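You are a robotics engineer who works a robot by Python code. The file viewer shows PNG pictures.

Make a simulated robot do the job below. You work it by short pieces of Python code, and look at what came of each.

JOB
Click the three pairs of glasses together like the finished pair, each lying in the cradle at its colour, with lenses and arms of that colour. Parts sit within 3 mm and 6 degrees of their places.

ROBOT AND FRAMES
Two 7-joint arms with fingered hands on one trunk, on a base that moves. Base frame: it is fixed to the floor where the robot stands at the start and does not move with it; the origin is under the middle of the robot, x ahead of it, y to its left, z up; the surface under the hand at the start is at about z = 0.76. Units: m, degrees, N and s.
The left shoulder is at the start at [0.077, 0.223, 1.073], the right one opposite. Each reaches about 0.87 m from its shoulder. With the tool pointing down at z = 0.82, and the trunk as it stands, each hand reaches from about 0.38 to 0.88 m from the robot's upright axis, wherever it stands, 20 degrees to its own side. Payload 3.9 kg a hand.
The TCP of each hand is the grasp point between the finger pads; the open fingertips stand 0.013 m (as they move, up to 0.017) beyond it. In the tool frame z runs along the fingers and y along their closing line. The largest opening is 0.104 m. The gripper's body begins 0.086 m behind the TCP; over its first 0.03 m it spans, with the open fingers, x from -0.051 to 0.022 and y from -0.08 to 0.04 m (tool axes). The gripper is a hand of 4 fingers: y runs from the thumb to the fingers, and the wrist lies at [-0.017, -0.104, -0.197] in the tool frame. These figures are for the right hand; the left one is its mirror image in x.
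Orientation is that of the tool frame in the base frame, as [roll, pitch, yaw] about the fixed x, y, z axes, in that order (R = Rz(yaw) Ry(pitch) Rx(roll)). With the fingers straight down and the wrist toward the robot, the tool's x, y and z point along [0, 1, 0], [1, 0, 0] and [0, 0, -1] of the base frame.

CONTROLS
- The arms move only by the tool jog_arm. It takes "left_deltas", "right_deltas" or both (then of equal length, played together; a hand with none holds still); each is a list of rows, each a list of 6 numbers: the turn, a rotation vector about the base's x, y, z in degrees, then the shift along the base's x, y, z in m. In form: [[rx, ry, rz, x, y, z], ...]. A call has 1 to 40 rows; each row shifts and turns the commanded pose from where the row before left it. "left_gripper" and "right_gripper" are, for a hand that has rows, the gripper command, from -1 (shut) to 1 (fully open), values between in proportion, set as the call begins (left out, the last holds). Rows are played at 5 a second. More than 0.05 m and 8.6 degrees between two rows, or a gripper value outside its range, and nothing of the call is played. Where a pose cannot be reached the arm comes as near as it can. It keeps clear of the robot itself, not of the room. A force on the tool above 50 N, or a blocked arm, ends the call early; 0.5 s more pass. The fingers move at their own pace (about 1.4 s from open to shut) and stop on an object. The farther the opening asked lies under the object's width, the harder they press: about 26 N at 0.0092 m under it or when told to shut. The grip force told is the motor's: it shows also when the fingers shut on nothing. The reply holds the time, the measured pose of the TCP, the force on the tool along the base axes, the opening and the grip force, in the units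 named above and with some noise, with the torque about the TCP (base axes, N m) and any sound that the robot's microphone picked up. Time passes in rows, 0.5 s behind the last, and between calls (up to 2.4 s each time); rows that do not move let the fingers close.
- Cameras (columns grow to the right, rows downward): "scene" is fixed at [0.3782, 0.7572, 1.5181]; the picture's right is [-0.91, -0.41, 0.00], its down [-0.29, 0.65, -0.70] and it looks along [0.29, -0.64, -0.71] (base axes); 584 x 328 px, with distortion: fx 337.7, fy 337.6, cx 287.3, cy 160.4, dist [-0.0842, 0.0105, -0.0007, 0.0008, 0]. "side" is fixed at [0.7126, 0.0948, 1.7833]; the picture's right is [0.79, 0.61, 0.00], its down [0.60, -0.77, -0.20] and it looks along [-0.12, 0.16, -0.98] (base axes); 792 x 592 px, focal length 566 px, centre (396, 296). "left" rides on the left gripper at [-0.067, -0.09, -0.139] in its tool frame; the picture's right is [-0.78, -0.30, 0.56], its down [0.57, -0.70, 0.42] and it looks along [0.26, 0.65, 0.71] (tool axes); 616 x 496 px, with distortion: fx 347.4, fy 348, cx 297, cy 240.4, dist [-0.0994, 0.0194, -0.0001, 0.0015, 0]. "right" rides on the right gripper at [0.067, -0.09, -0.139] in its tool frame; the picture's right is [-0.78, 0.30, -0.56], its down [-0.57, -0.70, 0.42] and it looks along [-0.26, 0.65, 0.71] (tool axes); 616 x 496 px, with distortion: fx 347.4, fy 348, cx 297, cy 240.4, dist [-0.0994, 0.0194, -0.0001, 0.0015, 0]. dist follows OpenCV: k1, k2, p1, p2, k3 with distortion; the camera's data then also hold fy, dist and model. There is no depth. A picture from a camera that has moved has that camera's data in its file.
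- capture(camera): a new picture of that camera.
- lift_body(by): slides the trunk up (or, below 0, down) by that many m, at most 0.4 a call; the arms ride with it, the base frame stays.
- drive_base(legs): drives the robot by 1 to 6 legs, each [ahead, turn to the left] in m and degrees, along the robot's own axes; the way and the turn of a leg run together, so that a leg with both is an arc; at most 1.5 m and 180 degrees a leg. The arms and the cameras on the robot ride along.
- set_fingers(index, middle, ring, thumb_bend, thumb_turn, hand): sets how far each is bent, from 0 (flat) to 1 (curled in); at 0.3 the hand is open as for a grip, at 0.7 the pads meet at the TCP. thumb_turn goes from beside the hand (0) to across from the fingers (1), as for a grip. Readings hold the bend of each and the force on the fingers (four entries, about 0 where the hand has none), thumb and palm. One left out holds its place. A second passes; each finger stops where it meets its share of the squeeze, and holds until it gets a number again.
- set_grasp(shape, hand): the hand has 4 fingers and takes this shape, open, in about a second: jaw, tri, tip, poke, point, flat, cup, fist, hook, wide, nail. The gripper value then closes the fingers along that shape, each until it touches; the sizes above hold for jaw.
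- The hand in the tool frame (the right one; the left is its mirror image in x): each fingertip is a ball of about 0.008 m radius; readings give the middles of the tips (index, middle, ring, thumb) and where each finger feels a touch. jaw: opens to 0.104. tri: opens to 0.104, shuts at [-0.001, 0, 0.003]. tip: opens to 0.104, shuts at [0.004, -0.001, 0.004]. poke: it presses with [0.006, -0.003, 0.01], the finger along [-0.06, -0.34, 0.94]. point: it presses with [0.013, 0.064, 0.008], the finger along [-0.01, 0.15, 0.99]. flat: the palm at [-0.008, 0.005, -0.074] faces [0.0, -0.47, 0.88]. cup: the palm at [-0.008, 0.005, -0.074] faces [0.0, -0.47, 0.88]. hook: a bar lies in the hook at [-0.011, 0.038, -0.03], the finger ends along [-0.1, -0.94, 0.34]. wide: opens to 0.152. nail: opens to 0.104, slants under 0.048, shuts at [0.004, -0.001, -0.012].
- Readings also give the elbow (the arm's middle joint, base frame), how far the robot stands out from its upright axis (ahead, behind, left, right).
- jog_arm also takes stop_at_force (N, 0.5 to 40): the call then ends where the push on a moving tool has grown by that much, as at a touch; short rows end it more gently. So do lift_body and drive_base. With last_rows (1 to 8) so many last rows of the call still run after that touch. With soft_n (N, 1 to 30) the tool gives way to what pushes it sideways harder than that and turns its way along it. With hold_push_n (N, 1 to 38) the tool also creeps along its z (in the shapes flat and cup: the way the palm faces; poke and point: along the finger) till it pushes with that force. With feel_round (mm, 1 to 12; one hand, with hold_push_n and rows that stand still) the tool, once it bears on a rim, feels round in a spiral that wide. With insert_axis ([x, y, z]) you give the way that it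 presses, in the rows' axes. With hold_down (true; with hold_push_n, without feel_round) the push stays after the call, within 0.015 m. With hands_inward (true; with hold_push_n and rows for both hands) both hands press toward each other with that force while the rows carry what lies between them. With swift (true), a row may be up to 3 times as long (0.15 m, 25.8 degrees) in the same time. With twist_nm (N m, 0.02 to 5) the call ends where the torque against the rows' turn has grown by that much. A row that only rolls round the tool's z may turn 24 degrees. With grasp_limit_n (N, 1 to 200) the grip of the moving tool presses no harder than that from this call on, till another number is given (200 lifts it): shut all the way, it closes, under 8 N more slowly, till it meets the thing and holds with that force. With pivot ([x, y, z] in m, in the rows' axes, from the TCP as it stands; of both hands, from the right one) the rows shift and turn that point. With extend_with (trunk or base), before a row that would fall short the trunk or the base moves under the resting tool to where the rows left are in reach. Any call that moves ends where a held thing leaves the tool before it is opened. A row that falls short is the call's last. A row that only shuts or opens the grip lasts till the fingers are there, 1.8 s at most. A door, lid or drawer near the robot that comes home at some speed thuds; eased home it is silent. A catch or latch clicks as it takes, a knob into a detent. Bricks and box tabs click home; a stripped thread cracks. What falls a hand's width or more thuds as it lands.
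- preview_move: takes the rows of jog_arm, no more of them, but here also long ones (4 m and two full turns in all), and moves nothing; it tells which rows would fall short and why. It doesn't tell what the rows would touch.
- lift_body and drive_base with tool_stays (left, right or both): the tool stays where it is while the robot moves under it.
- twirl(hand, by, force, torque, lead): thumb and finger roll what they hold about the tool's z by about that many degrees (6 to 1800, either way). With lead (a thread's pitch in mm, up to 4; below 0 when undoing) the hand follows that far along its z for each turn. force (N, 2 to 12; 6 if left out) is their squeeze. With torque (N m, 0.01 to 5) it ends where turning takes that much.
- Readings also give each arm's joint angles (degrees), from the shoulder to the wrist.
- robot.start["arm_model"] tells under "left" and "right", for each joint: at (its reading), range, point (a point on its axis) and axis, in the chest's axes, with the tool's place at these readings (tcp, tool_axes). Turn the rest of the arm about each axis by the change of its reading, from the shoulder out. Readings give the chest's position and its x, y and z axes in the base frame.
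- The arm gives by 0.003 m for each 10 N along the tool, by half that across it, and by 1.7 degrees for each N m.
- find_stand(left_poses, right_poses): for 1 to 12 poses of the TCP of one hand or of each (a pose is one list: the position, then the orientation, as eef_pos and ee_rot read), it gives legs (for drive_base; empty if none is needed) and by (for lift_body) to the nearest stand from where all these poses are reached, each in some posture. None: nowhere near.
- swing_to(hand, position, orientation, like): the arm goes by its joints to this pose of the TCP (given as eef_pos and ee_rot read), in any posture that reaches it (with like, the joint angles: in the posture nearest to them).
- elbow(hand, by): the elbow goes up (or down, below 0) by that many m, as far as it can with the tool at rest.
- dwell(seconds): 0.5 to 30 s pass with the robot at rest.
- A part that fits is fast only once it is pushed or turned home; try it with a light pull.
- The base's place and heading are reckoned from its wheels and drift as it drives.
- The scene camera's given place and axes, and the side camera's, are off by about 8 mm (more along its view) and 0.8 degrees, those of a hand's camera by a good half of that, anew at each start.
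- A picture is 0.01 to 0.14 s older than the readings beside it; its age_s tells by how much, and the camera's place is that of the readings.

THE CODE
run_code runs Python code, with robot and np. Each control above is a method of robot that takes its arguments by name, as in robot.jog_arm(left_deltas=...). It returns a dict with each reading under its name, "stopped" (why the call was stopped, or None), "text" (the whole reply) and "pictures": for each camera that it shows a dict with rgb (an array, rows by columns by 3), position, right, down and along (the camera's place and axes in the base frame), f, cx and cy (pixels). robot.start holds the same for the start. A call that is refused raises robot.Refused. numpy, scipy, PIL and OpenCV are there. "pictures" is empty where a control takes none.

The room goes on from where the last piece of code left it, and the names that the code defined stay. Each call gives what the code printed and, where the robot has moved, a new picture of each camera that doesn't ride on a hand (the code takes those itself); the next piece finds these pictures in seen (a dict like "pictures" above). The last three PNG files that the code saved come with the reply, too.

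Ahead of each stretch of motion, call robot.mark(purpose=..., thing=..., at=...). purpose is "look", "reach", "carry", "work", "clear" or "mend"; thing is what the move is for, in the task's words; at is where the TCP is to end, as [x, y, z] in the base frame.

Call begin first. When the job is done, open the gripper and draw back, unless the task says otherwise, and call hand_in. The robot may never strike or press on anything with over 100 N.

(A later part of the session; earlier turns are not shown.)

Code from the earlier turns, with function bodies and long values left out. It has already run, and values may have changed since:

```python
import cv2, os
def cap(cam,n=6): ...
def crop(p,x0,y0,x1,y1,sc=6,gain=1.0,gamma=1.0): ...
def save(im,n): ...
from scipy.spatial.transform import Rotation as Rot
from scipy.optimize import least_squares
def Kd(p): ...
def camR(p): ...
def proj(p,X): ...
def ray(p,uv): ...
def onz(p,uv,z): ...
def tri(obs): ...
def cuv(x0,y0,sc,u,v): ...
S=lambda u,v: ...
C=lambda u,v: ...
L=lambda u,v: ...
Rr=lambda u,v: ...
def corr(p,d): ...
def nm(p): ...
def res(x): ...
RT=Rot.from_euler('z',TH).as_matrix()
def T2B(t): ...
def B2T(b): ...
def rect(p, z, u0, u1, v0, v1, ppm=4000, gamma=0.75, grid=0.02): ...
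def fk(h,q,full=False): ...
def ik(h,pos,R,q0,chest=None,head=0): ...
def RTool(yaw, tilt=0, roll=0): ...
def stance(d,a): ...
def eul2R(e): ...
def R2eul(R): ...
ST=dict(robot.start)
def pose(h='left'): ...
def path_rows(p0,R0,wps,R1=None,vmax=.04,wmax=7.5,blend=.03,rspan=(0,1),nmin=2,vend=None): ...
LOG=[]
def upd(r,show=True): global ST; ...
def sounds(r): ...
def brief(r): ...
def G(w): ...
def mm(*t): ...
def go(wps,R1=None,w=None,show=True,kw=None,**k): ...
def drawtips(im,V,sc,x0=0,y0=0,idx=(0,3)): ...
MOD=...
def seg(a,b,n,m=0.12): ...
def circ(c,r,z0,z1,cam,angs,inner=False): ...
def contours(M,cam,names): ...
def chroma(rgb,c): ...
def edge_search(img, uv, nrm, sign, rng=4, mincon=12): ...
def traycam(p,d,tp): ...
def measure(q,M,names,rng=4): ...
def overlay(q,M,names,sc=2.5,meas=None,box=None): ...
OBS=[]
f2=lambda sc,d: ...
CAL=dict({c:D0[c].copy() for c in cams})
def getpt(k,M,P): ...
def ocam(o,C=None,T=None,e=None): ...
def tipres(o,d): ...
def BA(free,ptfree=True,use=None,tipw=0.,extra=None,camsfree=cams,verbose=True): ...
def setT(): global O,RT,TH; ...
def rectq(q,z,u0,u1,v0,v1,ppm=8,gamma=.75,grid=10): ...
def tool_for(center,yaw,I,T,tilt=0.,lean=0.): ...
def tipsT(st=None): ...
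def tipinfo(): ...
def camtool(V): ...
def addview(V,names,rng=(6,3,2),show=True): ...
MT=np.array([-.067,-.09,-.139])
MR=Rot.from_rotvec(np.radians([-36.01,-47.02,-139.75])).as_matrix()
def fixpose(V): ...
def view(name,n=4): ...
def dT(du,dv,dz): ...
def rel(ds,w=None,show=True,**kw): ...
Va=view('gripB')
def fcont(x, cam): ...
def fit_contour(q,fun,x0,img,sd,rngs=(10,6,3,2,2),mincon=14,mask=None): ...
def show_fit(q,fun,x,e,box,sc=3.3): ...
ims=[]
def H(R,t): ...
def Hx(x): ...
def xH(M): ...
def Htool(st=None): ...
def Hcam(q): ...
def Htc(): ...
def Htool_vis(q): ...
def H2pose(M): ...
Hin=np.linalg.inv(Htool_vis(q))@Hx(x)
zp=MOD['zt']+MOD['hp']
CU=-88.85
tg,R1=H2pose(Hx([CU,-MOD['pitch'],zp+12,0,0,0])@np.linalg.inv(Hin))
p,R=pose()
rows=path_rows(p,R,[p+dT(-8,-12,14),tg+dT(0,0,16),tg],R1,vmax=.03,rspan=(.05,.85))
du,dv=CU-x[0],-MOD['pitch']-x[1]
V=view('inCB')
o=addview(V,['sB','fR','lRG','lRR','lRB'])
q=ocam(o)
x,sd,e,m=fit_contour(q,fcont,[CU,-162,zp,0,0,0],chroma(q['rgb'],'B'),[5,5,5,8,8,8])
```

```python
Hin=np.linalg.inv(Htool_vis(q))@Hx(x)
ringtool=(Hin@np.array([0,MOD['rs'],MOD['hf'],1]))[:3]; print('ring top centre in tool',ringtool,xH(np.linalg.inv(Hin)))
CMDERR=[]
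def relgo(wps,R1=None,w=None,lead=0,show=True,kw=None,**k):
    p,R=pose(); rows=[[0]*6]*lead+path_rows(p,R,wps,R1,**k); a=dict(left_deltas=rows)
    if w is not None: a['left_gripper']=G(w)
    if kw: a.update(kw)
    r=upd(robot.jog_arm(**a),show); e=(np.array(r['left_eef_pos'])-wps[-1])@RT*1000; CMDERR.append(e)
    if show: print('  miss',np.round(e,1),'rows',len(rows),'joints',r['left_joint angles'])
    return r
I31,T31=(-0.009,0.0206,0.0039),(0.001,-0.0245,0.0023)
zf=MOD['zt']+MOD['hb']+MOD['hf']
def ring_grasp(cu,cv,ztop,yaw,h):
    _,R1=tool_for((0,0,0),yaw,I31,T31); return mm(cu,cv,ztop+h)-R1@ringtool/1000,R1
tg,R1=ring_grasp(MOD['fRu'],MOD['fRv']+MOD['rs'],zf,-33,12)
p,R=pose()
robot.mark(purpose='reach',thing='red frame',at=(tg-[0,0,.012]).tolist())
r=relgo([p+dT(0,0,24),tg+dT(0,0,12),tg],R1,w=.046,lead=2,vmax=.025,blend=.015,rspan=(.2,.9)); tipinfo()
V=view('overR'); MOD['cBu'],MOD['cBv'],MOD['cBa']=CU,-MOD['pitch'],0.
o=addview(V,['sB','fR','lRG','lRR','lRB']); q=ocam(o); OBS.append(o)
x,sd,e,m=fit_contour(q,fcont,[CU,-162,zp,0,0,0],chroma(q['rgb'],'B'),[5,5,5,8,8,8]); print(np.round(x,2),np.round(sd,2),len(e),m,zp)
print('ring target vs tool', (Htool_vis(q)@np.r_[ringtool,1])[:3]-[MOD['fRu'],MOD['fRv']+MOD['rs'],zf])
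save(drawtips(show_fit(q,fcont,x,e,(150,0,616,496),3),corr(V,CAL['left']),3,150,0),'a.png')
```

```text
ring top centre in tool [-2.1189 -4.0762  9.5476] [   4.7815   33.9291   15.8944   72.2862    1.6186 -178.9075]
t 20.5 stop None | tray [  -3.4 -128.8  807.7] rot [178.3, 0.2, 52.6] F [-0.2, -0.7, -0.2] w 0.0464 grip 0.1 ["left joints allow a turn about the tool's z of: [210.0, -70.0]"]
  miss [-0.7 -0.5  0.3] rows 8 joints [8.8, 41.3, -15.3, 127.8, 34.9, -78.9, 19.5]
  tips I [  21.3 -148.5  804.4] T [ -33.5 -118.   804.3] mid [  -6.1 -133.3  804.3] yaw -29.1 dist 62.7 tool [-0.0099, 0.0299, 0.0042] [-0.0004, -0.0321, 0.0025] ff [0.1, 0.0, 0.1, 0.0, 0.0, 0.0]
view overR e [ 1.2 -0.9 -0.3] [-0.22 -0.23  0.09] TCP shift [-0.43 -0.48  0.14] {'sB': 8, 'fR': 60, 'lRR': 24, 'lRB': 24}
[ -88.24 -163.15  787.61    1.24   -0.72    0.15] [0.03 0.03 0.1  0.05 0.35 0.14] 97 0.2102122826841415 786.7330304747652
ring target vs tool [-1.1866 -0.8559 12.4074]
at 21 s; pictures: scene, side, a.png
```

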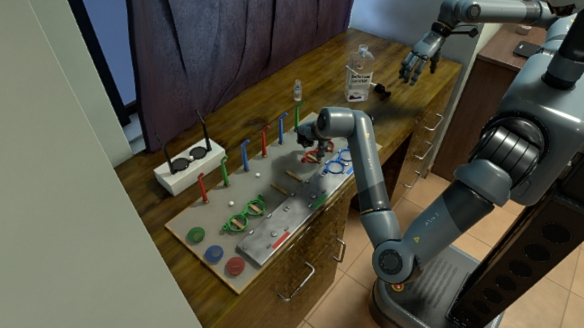

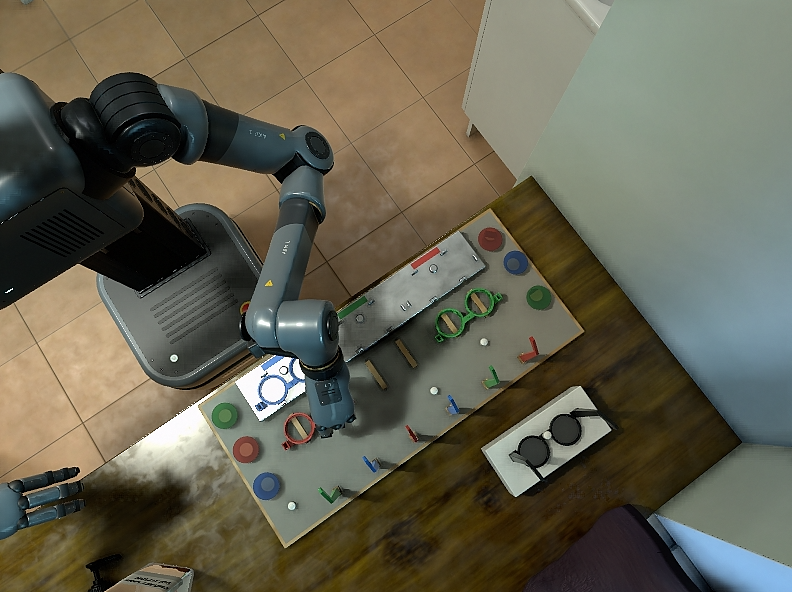

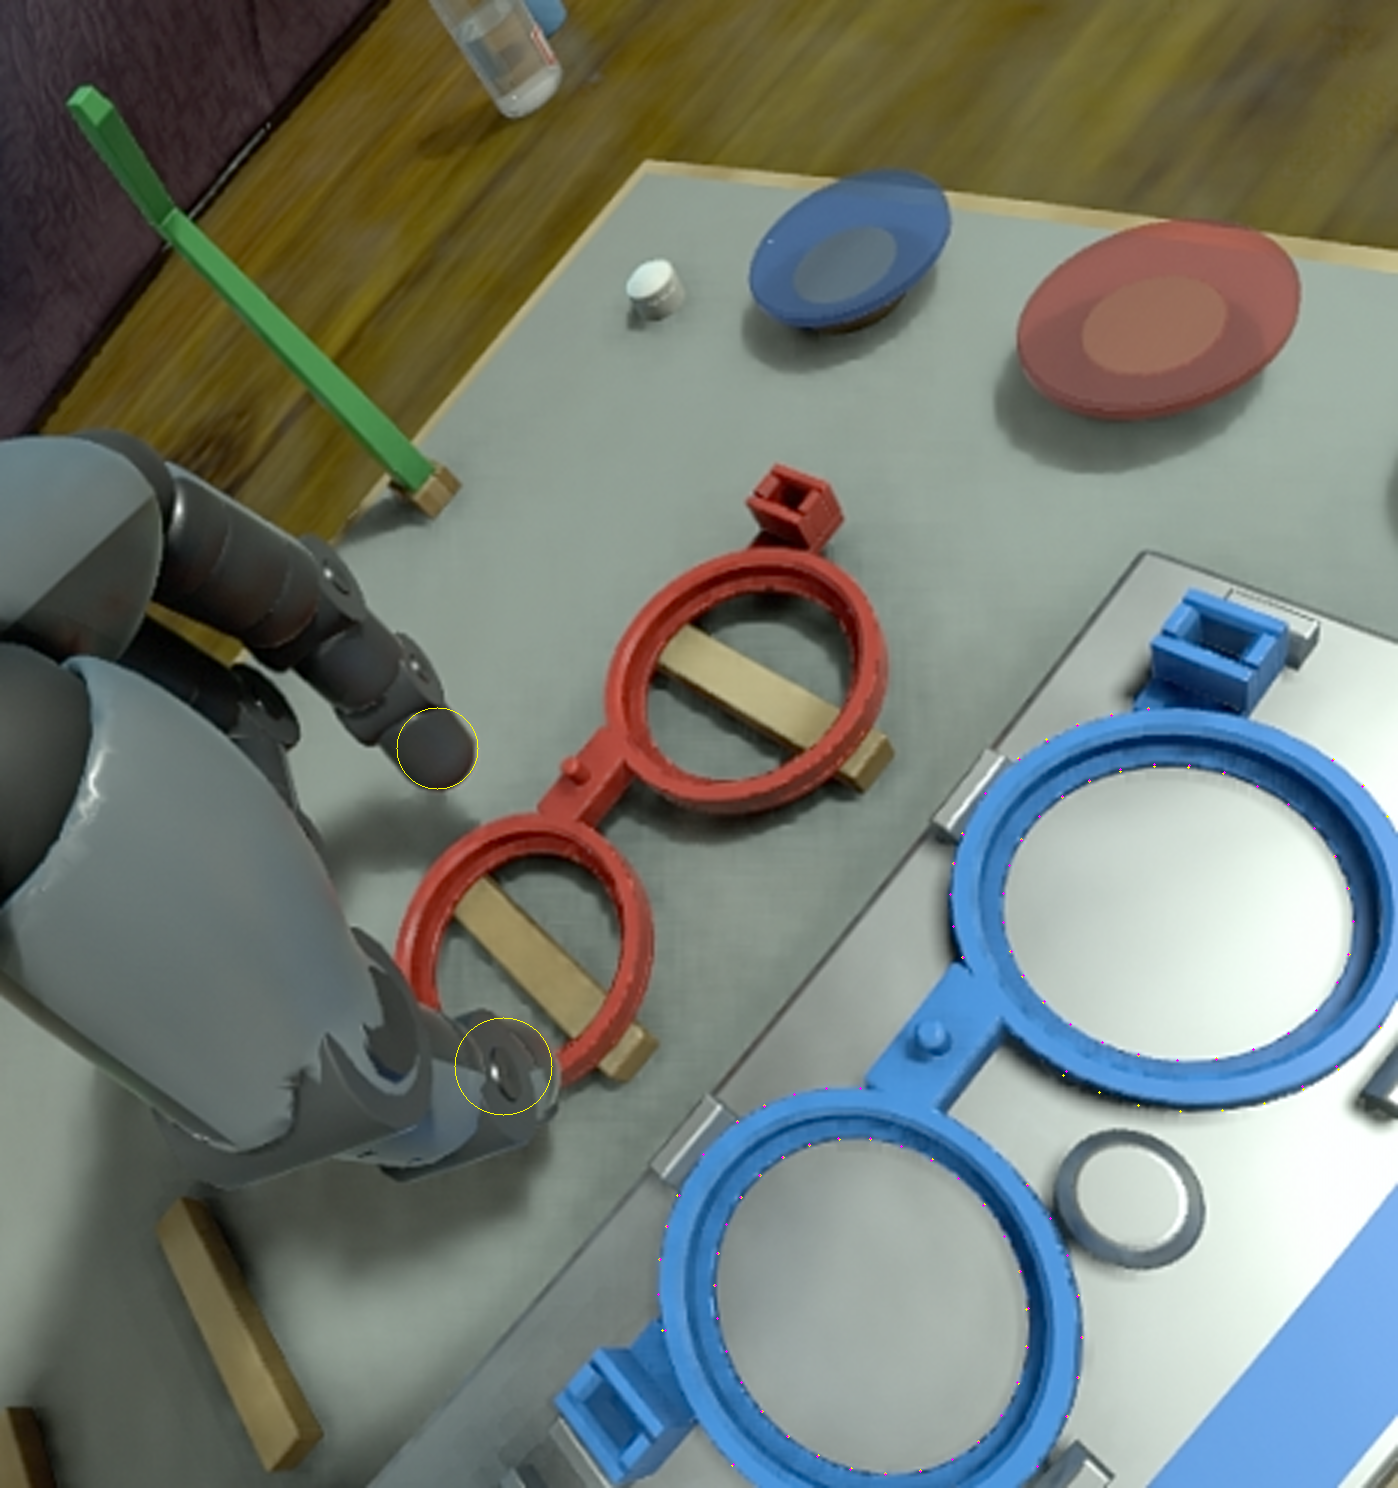

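```python
r=rel([(.3,1.3,-4),(0,0,-4),(0,0,-2.5),(0,0,-1.5),(0,0,-.7)],stop_at_force=2.5); tipinfo()
r=rel([(0,0,0)],w=0,grasp_limit_n=14); tipinfo(); print(r.get('left_touch'))
robot.mark(purpose='carry',thing='red frame',at=mm(-84,195,802).tolist())
r=rel([(0,0,4),(0,0,9),(0,0,10),(0,0,5)]); tipinfo(); print(r.get('left_touch'))
V=view('liftR'); MOD['cBu'],MOD['cBv'],MOD['cBa']=x[0],x[1],x[3]
o=addview(V,['sB','cB','lRG','lRR','lRB']); q=ocam(o); OBS.append(o)
x,sd,e,m=fit_contour(q,fcont,xH(Htool_vis(q)@Hin),chroma(q['rgb'],'R'),[5,5,5,8,8,8],rngs=(14,10,6,3,2,2)); print(np.round(x,2),np.round(sd,2),len(e),m)
save(show_fit(q,fcont,x,e,(220,100,520,420),4),'a.png')
```

```text
t 21.8 stop None | tray [  -0.9 -128.4  795.1] rot [178.3, 0.2, 52.6] F [0.5, 0.4, 0.6] w 0.0464 grip 0.0 ["left joints allow a turn about the tool's z of: [210.0, -90.0]"]
  tips I [  23.7 -148.2  791.8] T [ -31.1 -117.7  791.7] mid [  -3.7 -132.9  791.7] yaw -29.1 dist 62.7 tool [-0.0099, 0.0299, 0.0042] [-0.0004, -0.0321, 0.0025] ff [0.0, 0.0, 0.0, 0.0, 0.4, 0.0]
t 22.7 stop None | tray [  -2.6 -129.4  796.6] rot [178.3, 0.2, 52.6] F [-0.5, 0.0, 0.6] w 0.0291 grip 5.2 ["left joints allow a turn about the tool's z of: [210.0, -90.0]"]
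  tips I [  15.5 -146.5  792.7] T [ -24.5 -121.9  792.9] mid [  -4.5 -134.2  792.8] yaw -31.5 dist 46.9 tool [-0.0097, 0.0228, 0.0046] [-0.0006, -0.0232, 0.003] ff [0.6, 0.0, 0.0, 0.0, 2.1, 0.0]
[[-0.005, 0.0234, 0.0121], None, None, [0.001, -0.0249, 0.0107]]
t 24.0 stop None | tray [  -1.6 -127.7  821.6] rot [178.3, 0.2, 52.6] F [0.5, -0.8, -0.2] w 0.0265 grip 14.0 ["left joints allow a turn about the tool's z of: [210.0, -90.0]"]
  tips I [  15.1 -143.7  817.8] T [ -24.9 -116.9  817.5] mid [  -4.9 -130.3  817.6] yaw -33.8 dist 48.1 tool [-0.0092, 0.0211, 0.0045] [0.002, -0.0257, 0.0033] ff [11.9, 0.1, 0.0, 0.0, 12.9, 0.1]
[[-0.0034, 0.0211, 0.0135], None, None, [0.0025, -0.0301, 0.0119]]
view liftR e [ 1.1 -0.4 -0.8] [-0.07 -0.28 -0.14] TCP shift [-0.67 -0.33  0.57] {'sB': 8, 'cB': 59, 'lRR': 24, 'lRB': 24}
[  -9.35 -161.2   804.4    -3.78   -1.88    0.97] [0.16 0.05 0.23 0.15 0.25 0.21] 94 0.26599341412052696
at 24 s; pictures: scene, side, a.png
```

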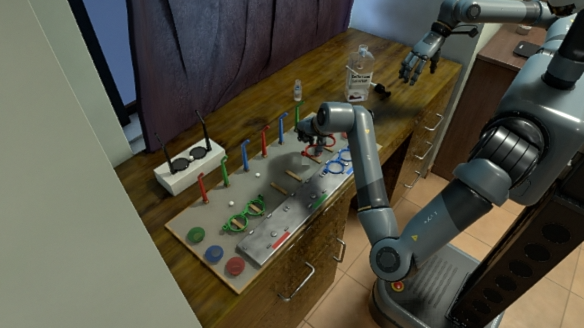

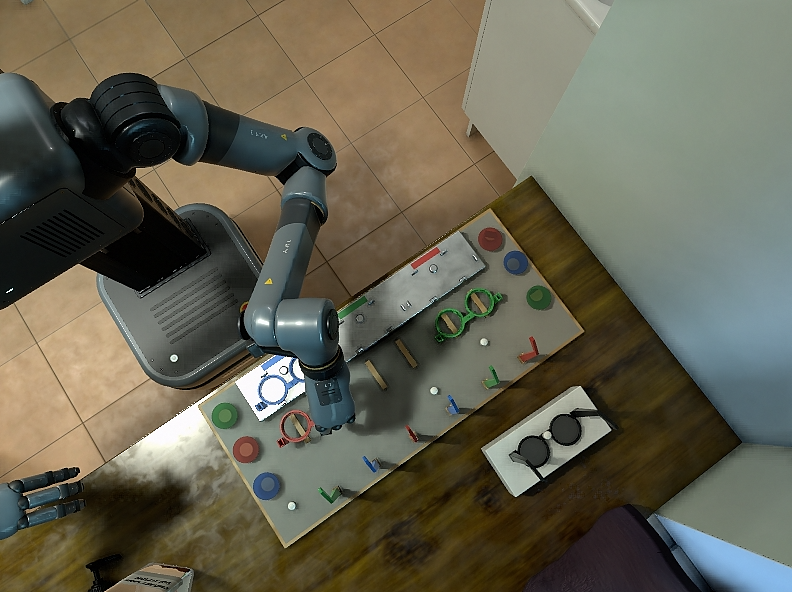

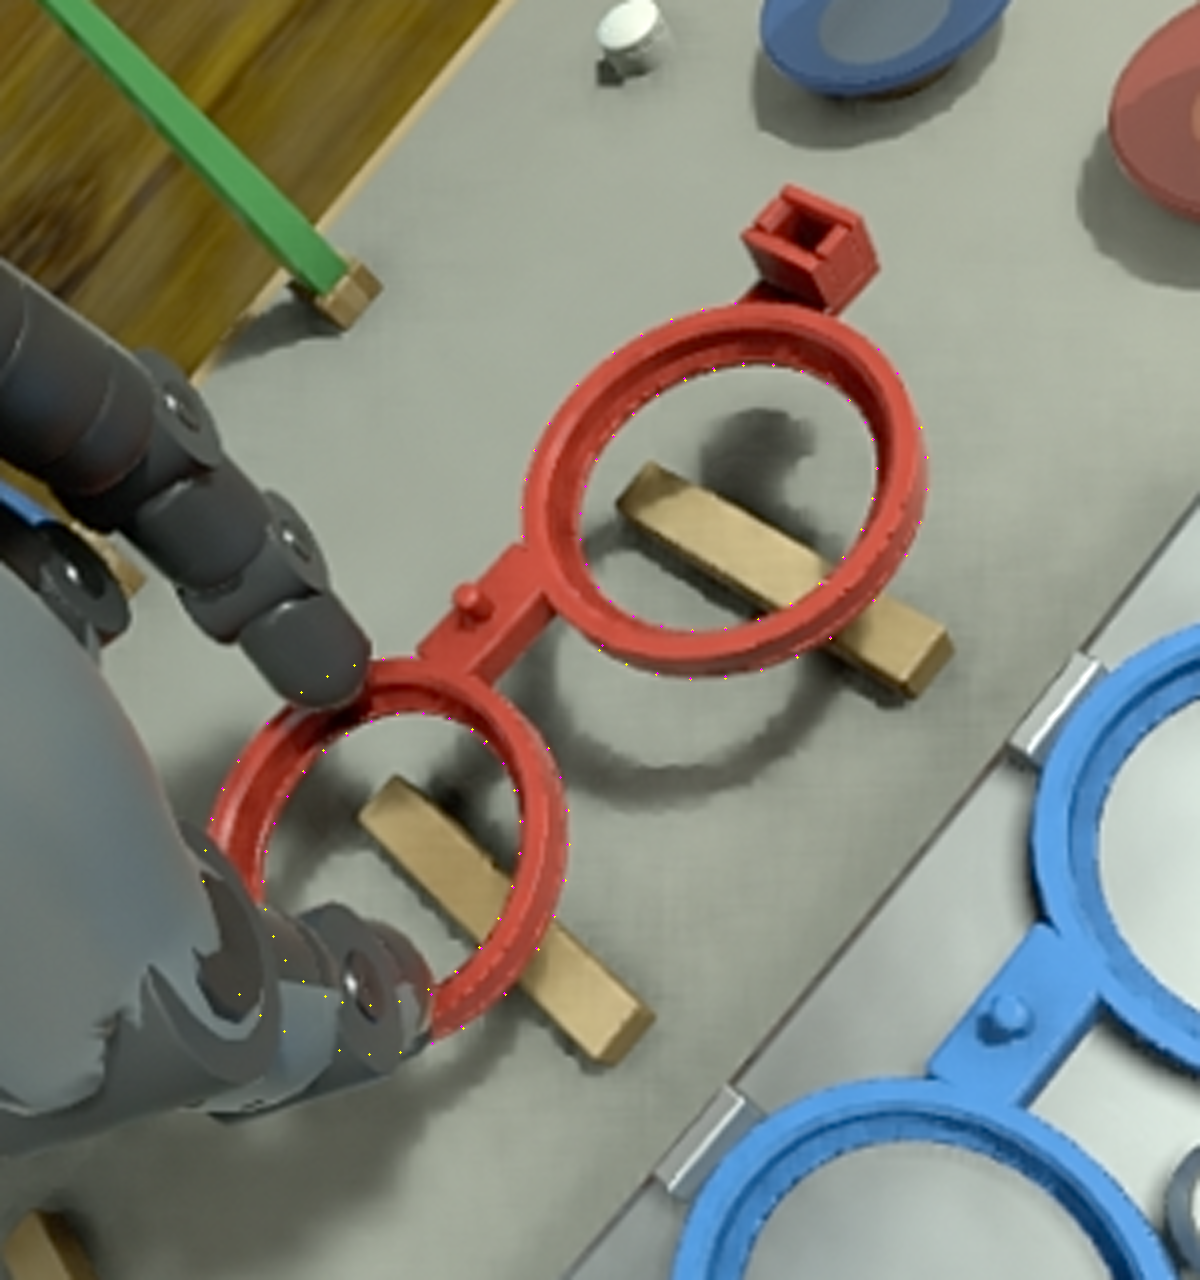

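```python
Hin=np.linalg.inv(Htool_vis(q))@Hx(x); print((Hin@np.array([0,MOD['rs'],MOD['hf'],1]))[:3])
tg,R1=H2pose(Hx([CU,MOD['pitch'],zp+13,0,0,0])@np.linalg.inv(Hin))
p,R=pose()
robot.mark(purpose='carry',thing='red frame',at=(tg-[0,0,.013]).tolist())
r=relgo([p+dT(-5,40,14),tg+dT(0,-15,16),tg],R1,vmax=.04,rspan=(.05,.85)); tipinfo()
V=view('overCR'); o=addview(V,['sR','sG','fG','cB']); q=ocam(o); OBS.append(o)
x,sd,e,m=fit_contour(q,fcont,xH(Htool_vis(q)@Hin),chroma(q['rgb'],'R'),[5,5,5,8,8,8]); print(np.round(x,2),np.round(sd,2),len(e),m)
save(show_fit(q,fcont,x,e,(150,0,616,496),3),'a.png')
```

```text
[-2.1167 -5.0518 10.5684]
t 26.9 stop None | tray [-82.7 198.1 817.3] rot [179.6, 1.6, 56.7] F [-0.2, 0.5, 0.2] w 0.026 grip 14.0 ["left joints allow a turn about the tool's z of: [160.0, -110.0]"]
  miss [0.6 2.2 0.5] rows 12 joints [-11.4, 49.1, 32.5, 108.5, 70.3, -81.6, -21.9]
  tips I [-65.1 183.3 813.2] T [-106.9  207.1  813.8] mid [-86.  195.2 813.5] yaw -29.7 dist 48.1 tool [-0.0092, 0.0211, 0.0045] [0.002, -0.0257, 0.0033] ff [11.9, 0.0, 0.1, 0.0, 12.3, 0.1]
view overCR e [ 0.2  0.5 -1. ] [ 0.15 -0.09 -0.03] TCP shift [-0.65  0.03  0.65] {'sR': 24, 'sG': 7, 'fG': 50}
[-88.64 164.48 800.32  -0.13  -0.79   0.48] [0.16 0.05 0.24 0.15 0.25 0.21] 91 0.24740113085505674
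at 27 s; pictures: scene, side, a.png
```

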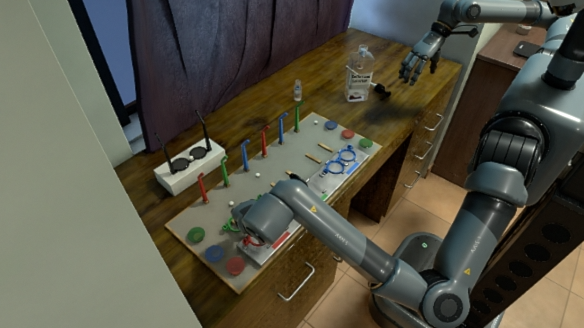

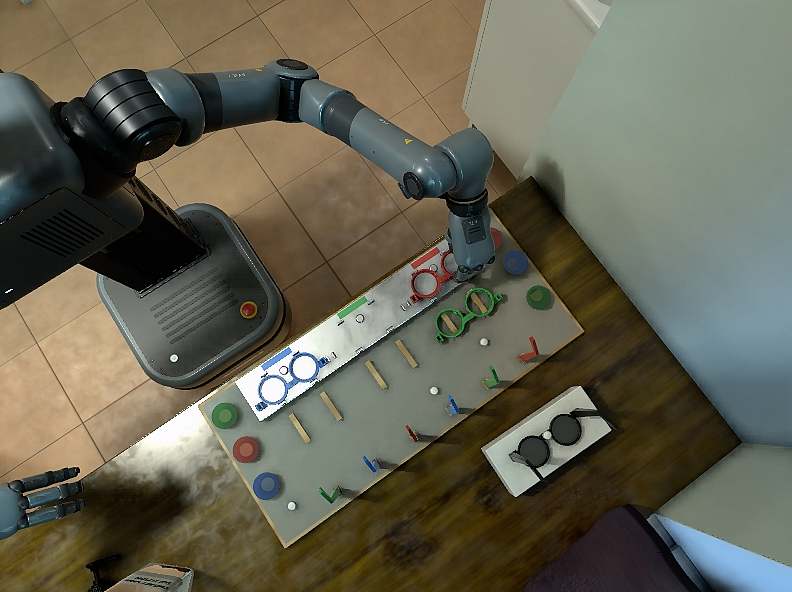

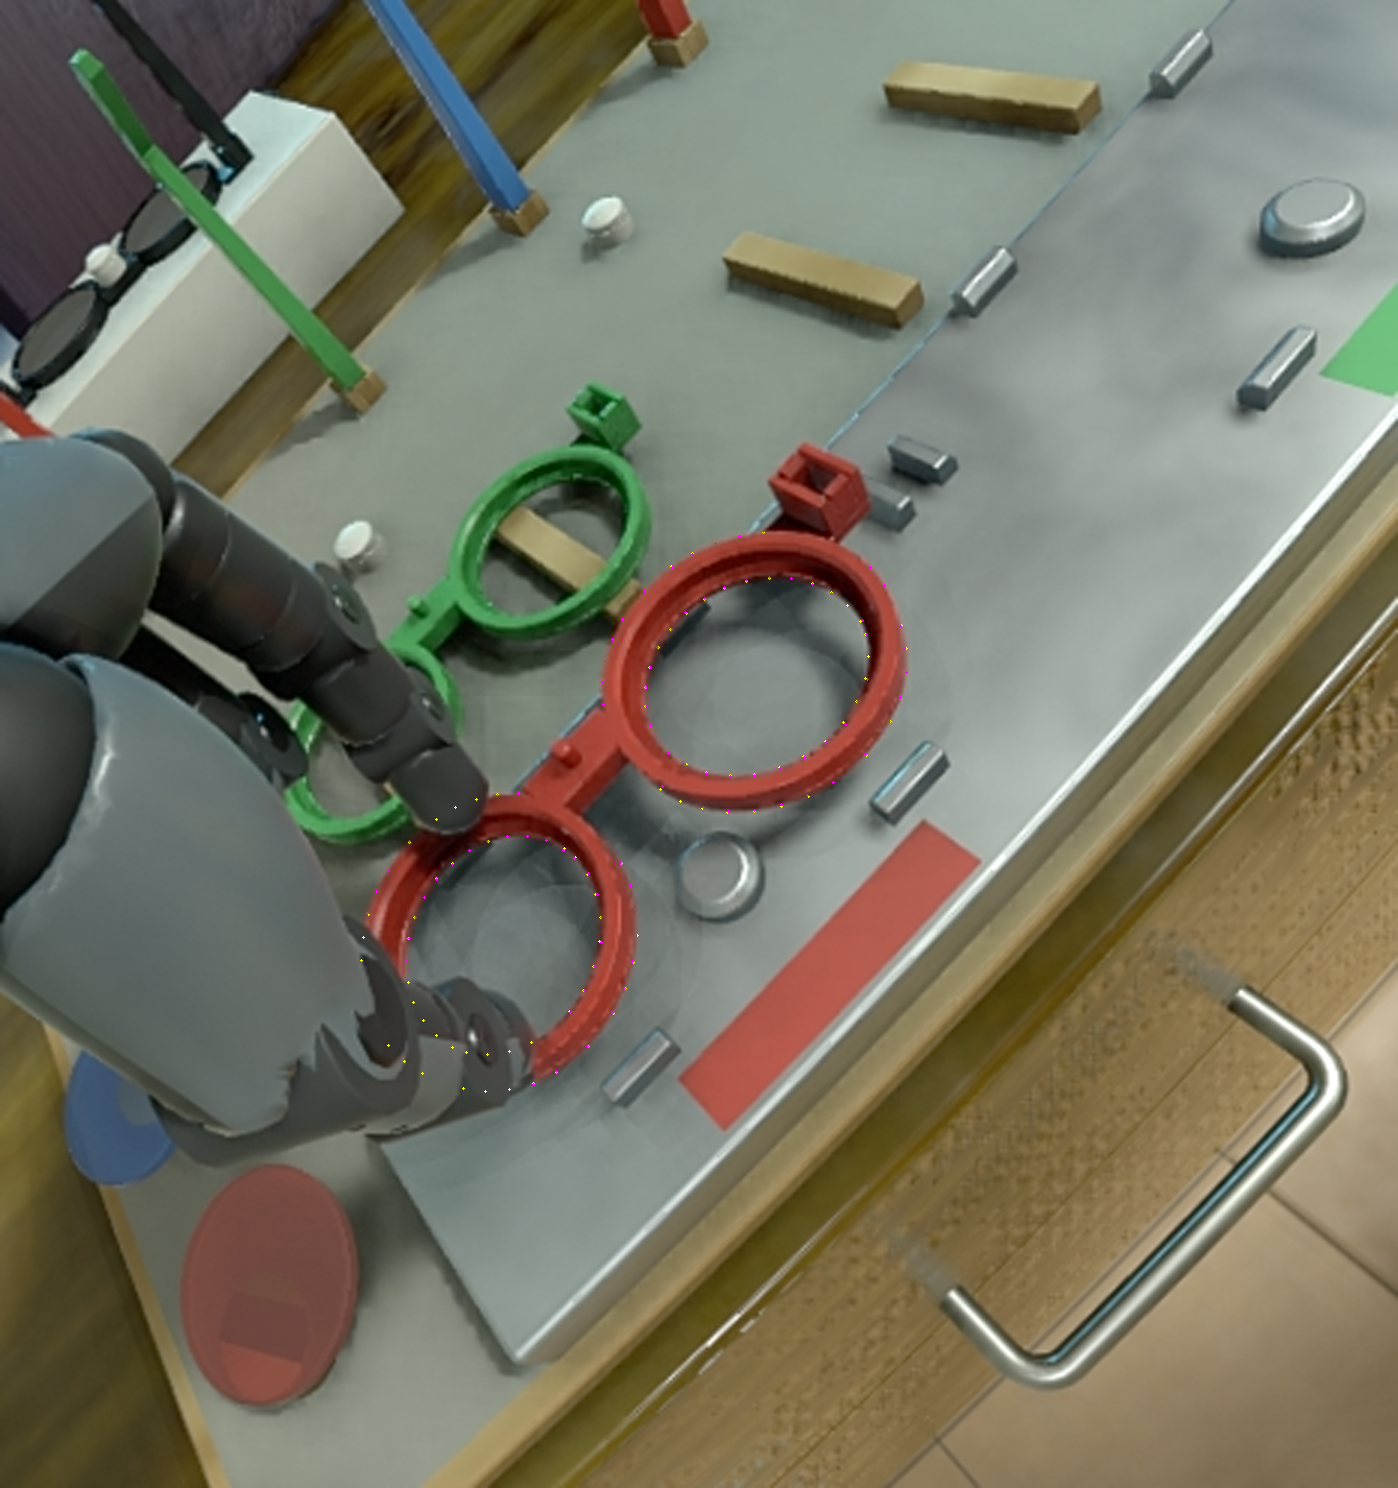

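```python
def lower_frame(x,v0):
    du,dv=CU-x[0],v0-x[1]; dz=x[2]-zp+1.5
    return rel([(du*.7,dv*.7,-dz*.2),(du*.3,dv*.3,-dz*.27),(0,0,-dz*.25),(0,0,-dz*.17),(0,0,-dz*.11)],stop_at_force=3)
r=lower_frame(x,MOD['pitch']); tipinfo()
V=view('inCR'); o=addview(V,['sR','sG','fG']); q=ocam(o); OBS.append(o)
x,sd,e,m=fit_contour(q,fcont,[CU,162,zp,0,0,0],chroma(q['rgb'],'R'),[5,5,5,8,8,8]); print(np.round(x,2),np.round(sd,2),len(e),m,zp)
save(show_fit(q,fcont,x,e,(220,100,520,420),3),'a.png')
```

```text
t 28.6 stop stopped in row 5 (left hand): the force on the tool changed by as much as was asked; the commanded pose now lies on the row's line, as far along as the tool got | tray [-82.9 193.1 804.4] rot [179.5, 1.6, 56.7] F [0.0, 0.7, 1.0] w 0.0259 grip 14.2 ["left joints allow a turn about the tool's z of: [160.0, -110.0]", "stopped in row 5 (left hand): the force on the tool changed by as much as was asked; the commanded pose now lies on the row's line, as far along as the tool got"]
  tips I [-65.6 179.3 800.9] T [-107.   202.1  800.8] mid [-86.3 190.7 800.9] yaw -28.9 dist 47.2 tool [-0.0083, 0.0204, 0.0039] [0.002, -0.0257, 0.0033] ff [12.3, 0.0, 0.0, 0.0, 12.7, 0.0]
view inCR e [-0.8  1.2 -0.7] [ 0.12 -0.09 -0.07] TCP shift [-0.37  1.27  0.67] {'sR': 24, 'sG': 7, 'fG': 32}
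[-88.8  160.56 788.88  -0.12  -0.36  -1.92] [0.15 0.05 0.22 0.15 0.25 0.2 ] 90 0.21223568031281648 786.7330304747652
at 29 s; pictures: scene, side, a.png
```

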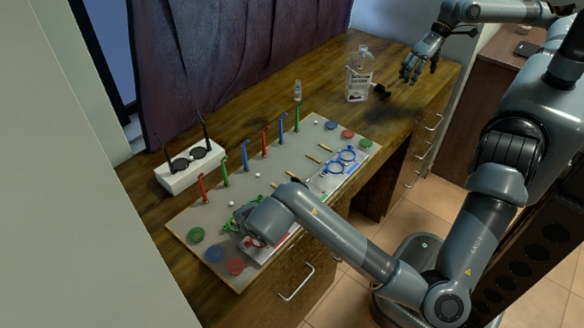

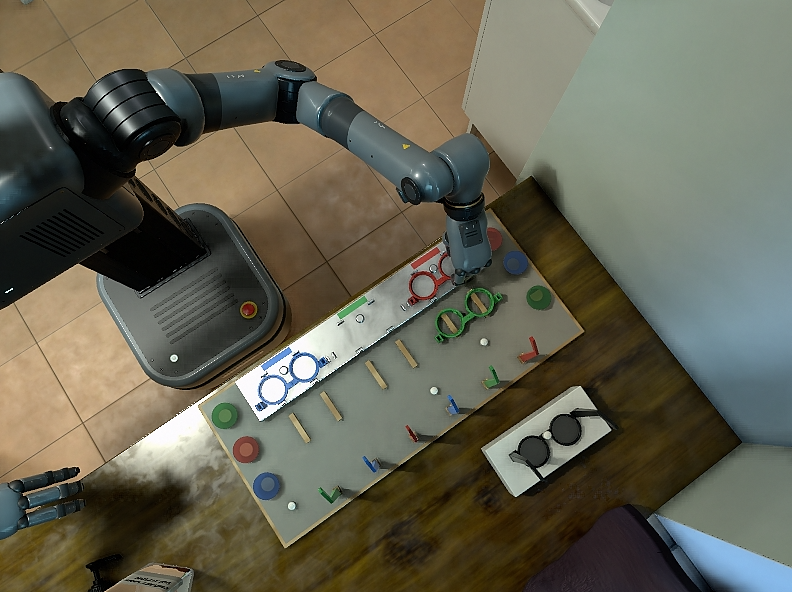

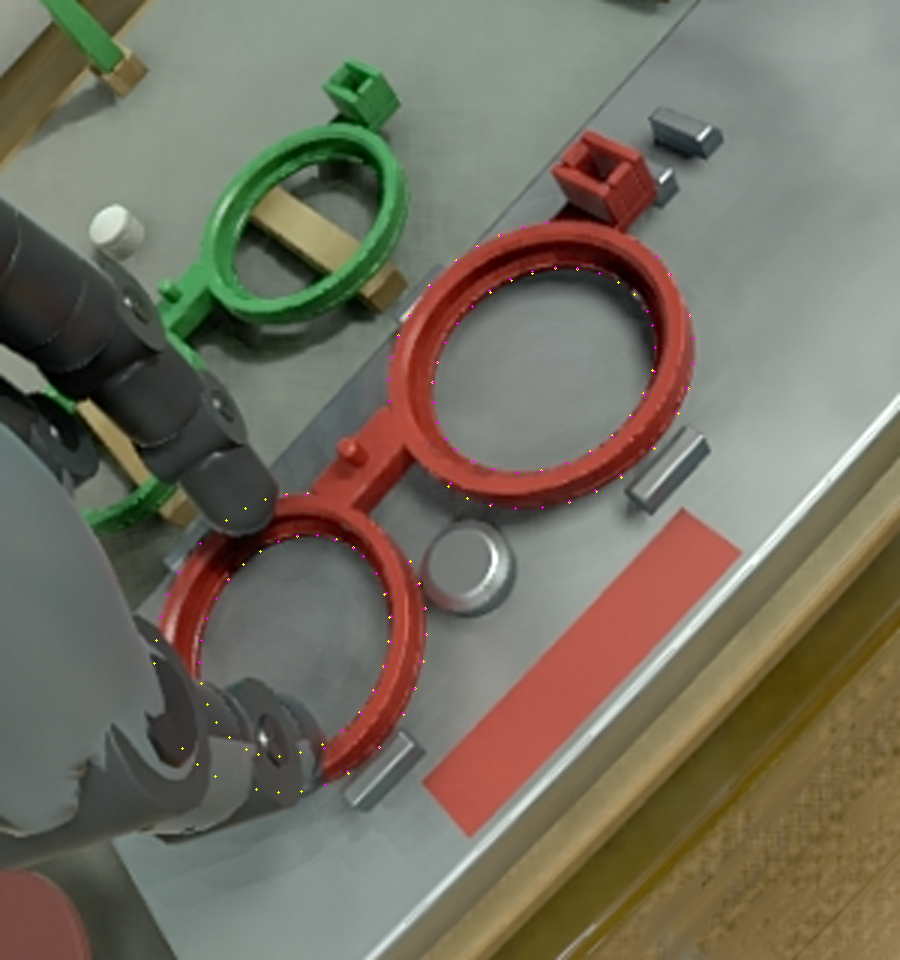

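```python
r=rel([(0,1.2,0),(0,.5,-.7),(0,0,-.7)],stop_at_force=4); tipinfo()
V=view('inCR2'); o=addview(V,['sR','sG','fG']); q=ocam(o); OBS.append(o)
x,sd,e,m=fit_contour(q,fcont,[CU,162,zp,0,0,0],chroma(q['rgb'],'R'),[5,5,5,8,8,8]); print(np.round(x,2),np.round(sd,2),len(e),m,zp)
save(show_fit(q,fcont,x,e,(220,100,520,420),3),'a.png')
```

```text
t 29.5 stop None | tray [-85.  195.1 803.3] rot [179.5, 1.5, 56.7] F [-0.2, -0.3, 1.5] w 0.0258 grip 14.7 ["left joints allow a turn about the tool's z of: [160.0, -110.0]"]
  tips I [-67.7 181.4 799.8] T [-109.1  204.2  799.7] mid [-88.4 192.8 799.8] yaw -28.9 dist 47.2 tool [-0.0083, 0.0204, 0.0039] [0.002, -0.0257, 0.0033] ff [11.7, 0.1, 0.0, 0.0, 13.0, 0.0]
view inCR2 e [-1.1  0.5 -0. ] [ 0.06 -0.03 -0.07] TCP shift [0.41 1.02 0.48] {'sR': 24, 'sG': 7, 'fG': 31}
[-90.21 162.65 786.53  -0.2   -1.55  -0.43] [0.17 0.05 0.25 0.16 0.27 0.22] 84 0.2113384223056917 786.7330304747652
at 30 s; pictures: scene, side, a.png
```

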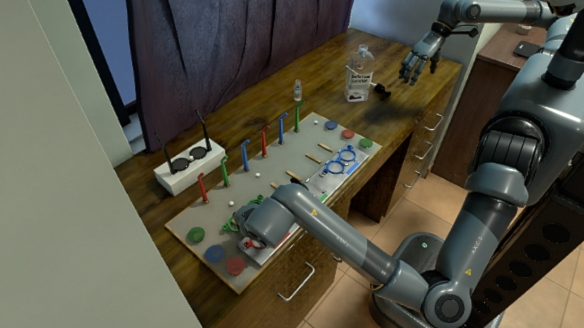

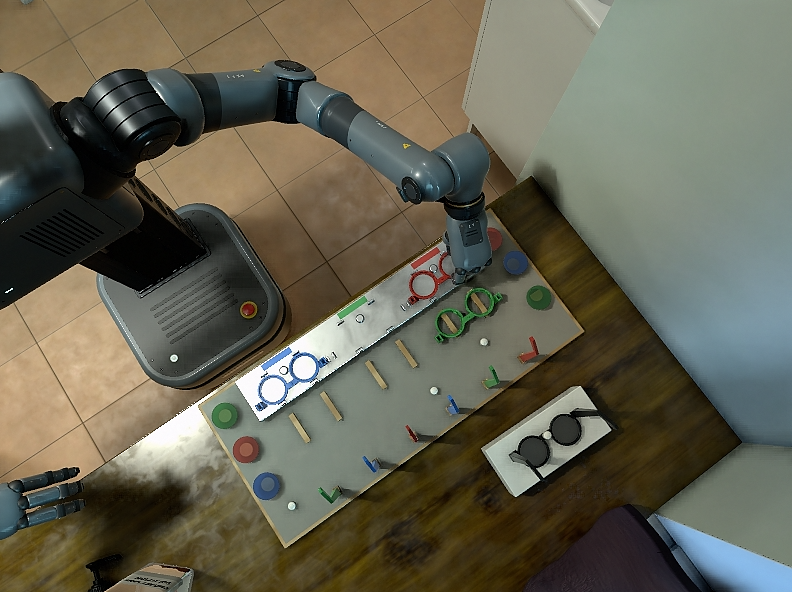

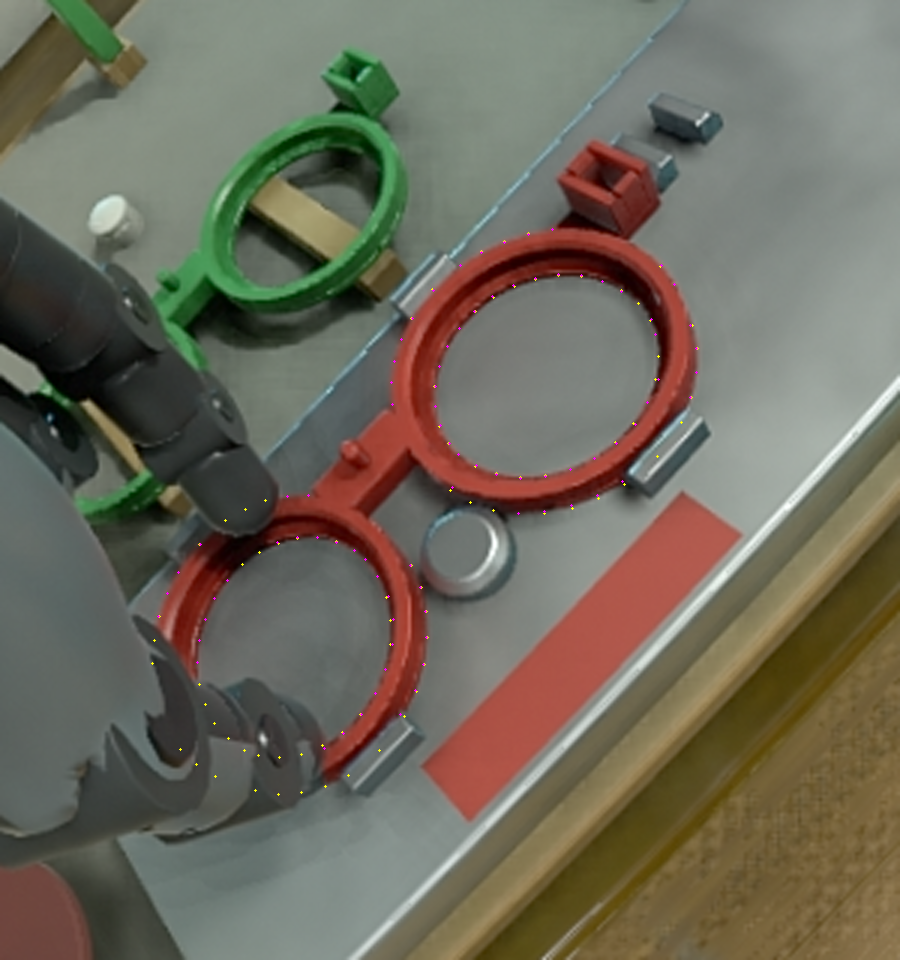

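```python
MOD['cRu'],MOD['cRv'],MOD['cRa']=x[0],x[1],x[3]
ringtool=np.array([-2.5,-3.3,10.])
tg,R1=ring_grasp(MOD['fGu'],MOD['fGv']+MOD['rs'],zf,-33,12)
p,R=pose()
robot.mark(purpose='reach',thing='green frame',at=(tg-[0,0,.012]).tolist())
r=relgo([p+dT(0,0,24),tg+dT(0,0,12),tg],R1,w=.046,lead=2,vmax=.025,blend=.015,rspan=(.2,.9)); tipinfo()
V=view('overG')
o=addview(V,['sR','fG']); q=ocam(o); OBS.append(o)
x,sd,e,m=fit_contour(q,fcont,[CU,162,zp,0,0,0],chroma(q['rgb'],'R'),[5,5,5,8,8,8]); print(np.round(x,2),np.round(sd,2),len(e),m,zp)
print('ring target vs tool', (Htool_vis(q)@np.r_[ringtool,1])[:3]-[MOD['fGu'],MOD['fGv']+MOD['rs'],zf])
save(drawtips(show_fit(q,fcont,x,e,(150,0,616,496),2.5),corr(V,CAL['left']),2.5,150,0),'a.png')
for l in LOG[1:]:
    ch=np.array(l['chest position']); A=np.array(l['chest axes']).T
    fkp=ch+A@fk('left',l['left_joint angles'])[0]
    print(l['time'],l['right_eef_pos'],l['chest position'],l['chest axes'][0],l['chest axes'][2][:2],np.round((fkp-l['left_eef_pos'])*1000,1))
```

```text
t 32.4 stop None | tray [ -1.3 195.9 806.1] rot [178.1, 0.7, 52.3] F [0.6, 0.1, -0.7] w 0.0469 grip 0.0 ["left joints allow a turn about the tool's z of: [90.0, -200.0]"]
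  miss [ 2.1 -0.4 -1.8] rows 8 joints [3.7, 52.6, 20.2, 93.2, 69.9, -77.2, -27.6]
  tips I [ 23.8 176.9 803.2] T [-31.7 207.5 801.5] mid [ -4.  192.2 802.4] yaw -28.9 dist 63.5 tool [-0.0089, 0.0301, 0.004] [0.0002, -0.0327, 0.0035] ff [0.1, 0.0, 0.0, 0.1, 0.0, 0.0]
view overG e [-0.1  0.4 -0.3] [-0.08  0.07 -0.08] TCP shift [-0.6   0.4  -0.16] {'sR': 6, 'fG': 56}
[-88.76 161.04 787.56   0.98  -0.91  -0.28] [0.03 0.03 0.11 0.05 0.38 0.14] 88 0.141748022615569 786.7330304747652
ring target vs tool [ 1.4511 -0.0312 10.107 ]
5.3 [0.3786, -0.3191, 0.9326] [0.0581, -0.0087, 1.0737] [0.954, -0.2998, 0.0002] [-0.0001, 0.0004] [ 0.2 -0.1 -0.3]
6.2 [0.3784, -0.3196, 0.9325] [0.0583, -0.0091, 1.0737] [0.9537, -0.3008, -0.0001] [0.0001, 0.0] [ 0.4 -0.8 -0.6]
9.2 [0.3785, -0.3196, 0.9325] [0.0573, -0.0088, 1.0748] [0.9537, -0.3006, -0.0001] [0.0001, 0.0] [-0.8  0.3 -1.4]
10.7 [0.3785, -0.3196, 0.9324] [0.0574, -0.0088, 1.0748] [0.9538, -0.3006, -0.0001] [0.0001, 0.0] [-0.9 -0.2 -1.3]
11.2 [0.3786, -0.3196, 0.9324] [0.0574, -0.0088, 1.0748] [0.9537, -0.3006, -0.0002] [0.0002, 0.0] [ 0.2 -0.4  0.5]
12.7 [0.3791, -0.3222, 0.9331] [0.0559, -0.0088, 1.0764] [0.9538, -0.3006, 0.0008] [-0.001, -0.0005] [-1.5  0.8  1.6]
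14.0 [0.3795, -0.3205, 0.9308] [0.0577, -0.0081, 1.0753] [0.9538, -0.3006, -0.0002] [0.0002, -0.0001] [1.1 1.4 0.9]
16.5 [0.3794, -0.3204, 0.9308] [0.0567, -0.0088, 1.0751] [0.9538, -0.3006, -0.0001] [0.0001, 0.0] [-0.4  0.7  0.9]
17.8 [0.3794, -0.3205, 0.9307] [0.0567, -0.0089, 1.0751] [0.9537, -0.3006, -0.0001] [0.0001, -0.0001] [-0.8 -0.4  0.7]
20.5 [0.3792, -0.3204, 0.9308] [0.0566, -0.0088, 1.0751] [0.9537, -0.3006, 0.0] [0.0, 0.0] [-1.3 -0.7 -0.2]
21.8 [0.3793, -0.3204, 0.9308] [0.0567, -0.0088, 1.0751] [0.9538, -0.3006, -0.0001] [0.0001, 0.0] [-1.9  0.6  0.3]
22.7 [0.3791, -0.3205, 0.9308] [0.0564, -0.0089, 1.0751] [0.9537, -0.3006, 0.0001] [-0.0002, -0.0001] [-0.3  0.3  0.1]
24.0 [0.3794, -0.3205, 0.9307] [0.0567, -0.0089, 1.0751] [0.9538, -0.3006, -0.0002] [0.0001, -0.0001] [-1.2 -0.4  1.7]
26.9 [0.3794, -0.3204, 0.9307] [0.0575, -0.0084, 1.0758] [0.9538, -0.3006, -0.0001] [0.0001, 0.0] [-1.3  0.2  2. ]
28.6 [0.3792, -0.3204, 0.9307] [0.0574, -0.0084, 1.0758] [0.9538, -0.3006, 0.0001] [-0.0001, 0.0] [-1.1  0.9  1.3]
29.5 [0.3792, -0.3204, 0.9309] [0.0573, -0.0084, 1.0758] [0.9537, -0.3006, 0.0001] [-0.0001, 0.0] [0.  0.2 1.6]
32.4 [0.3794, -0.3204, 0.9307] [0.0575, -0.0084, 1.0758] [0.9538, -0.3006, -0.0001] [0.0001, 0.0] [-1.2  1.   0.2]
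at 32 s; pictures: scene, side, a.png
```

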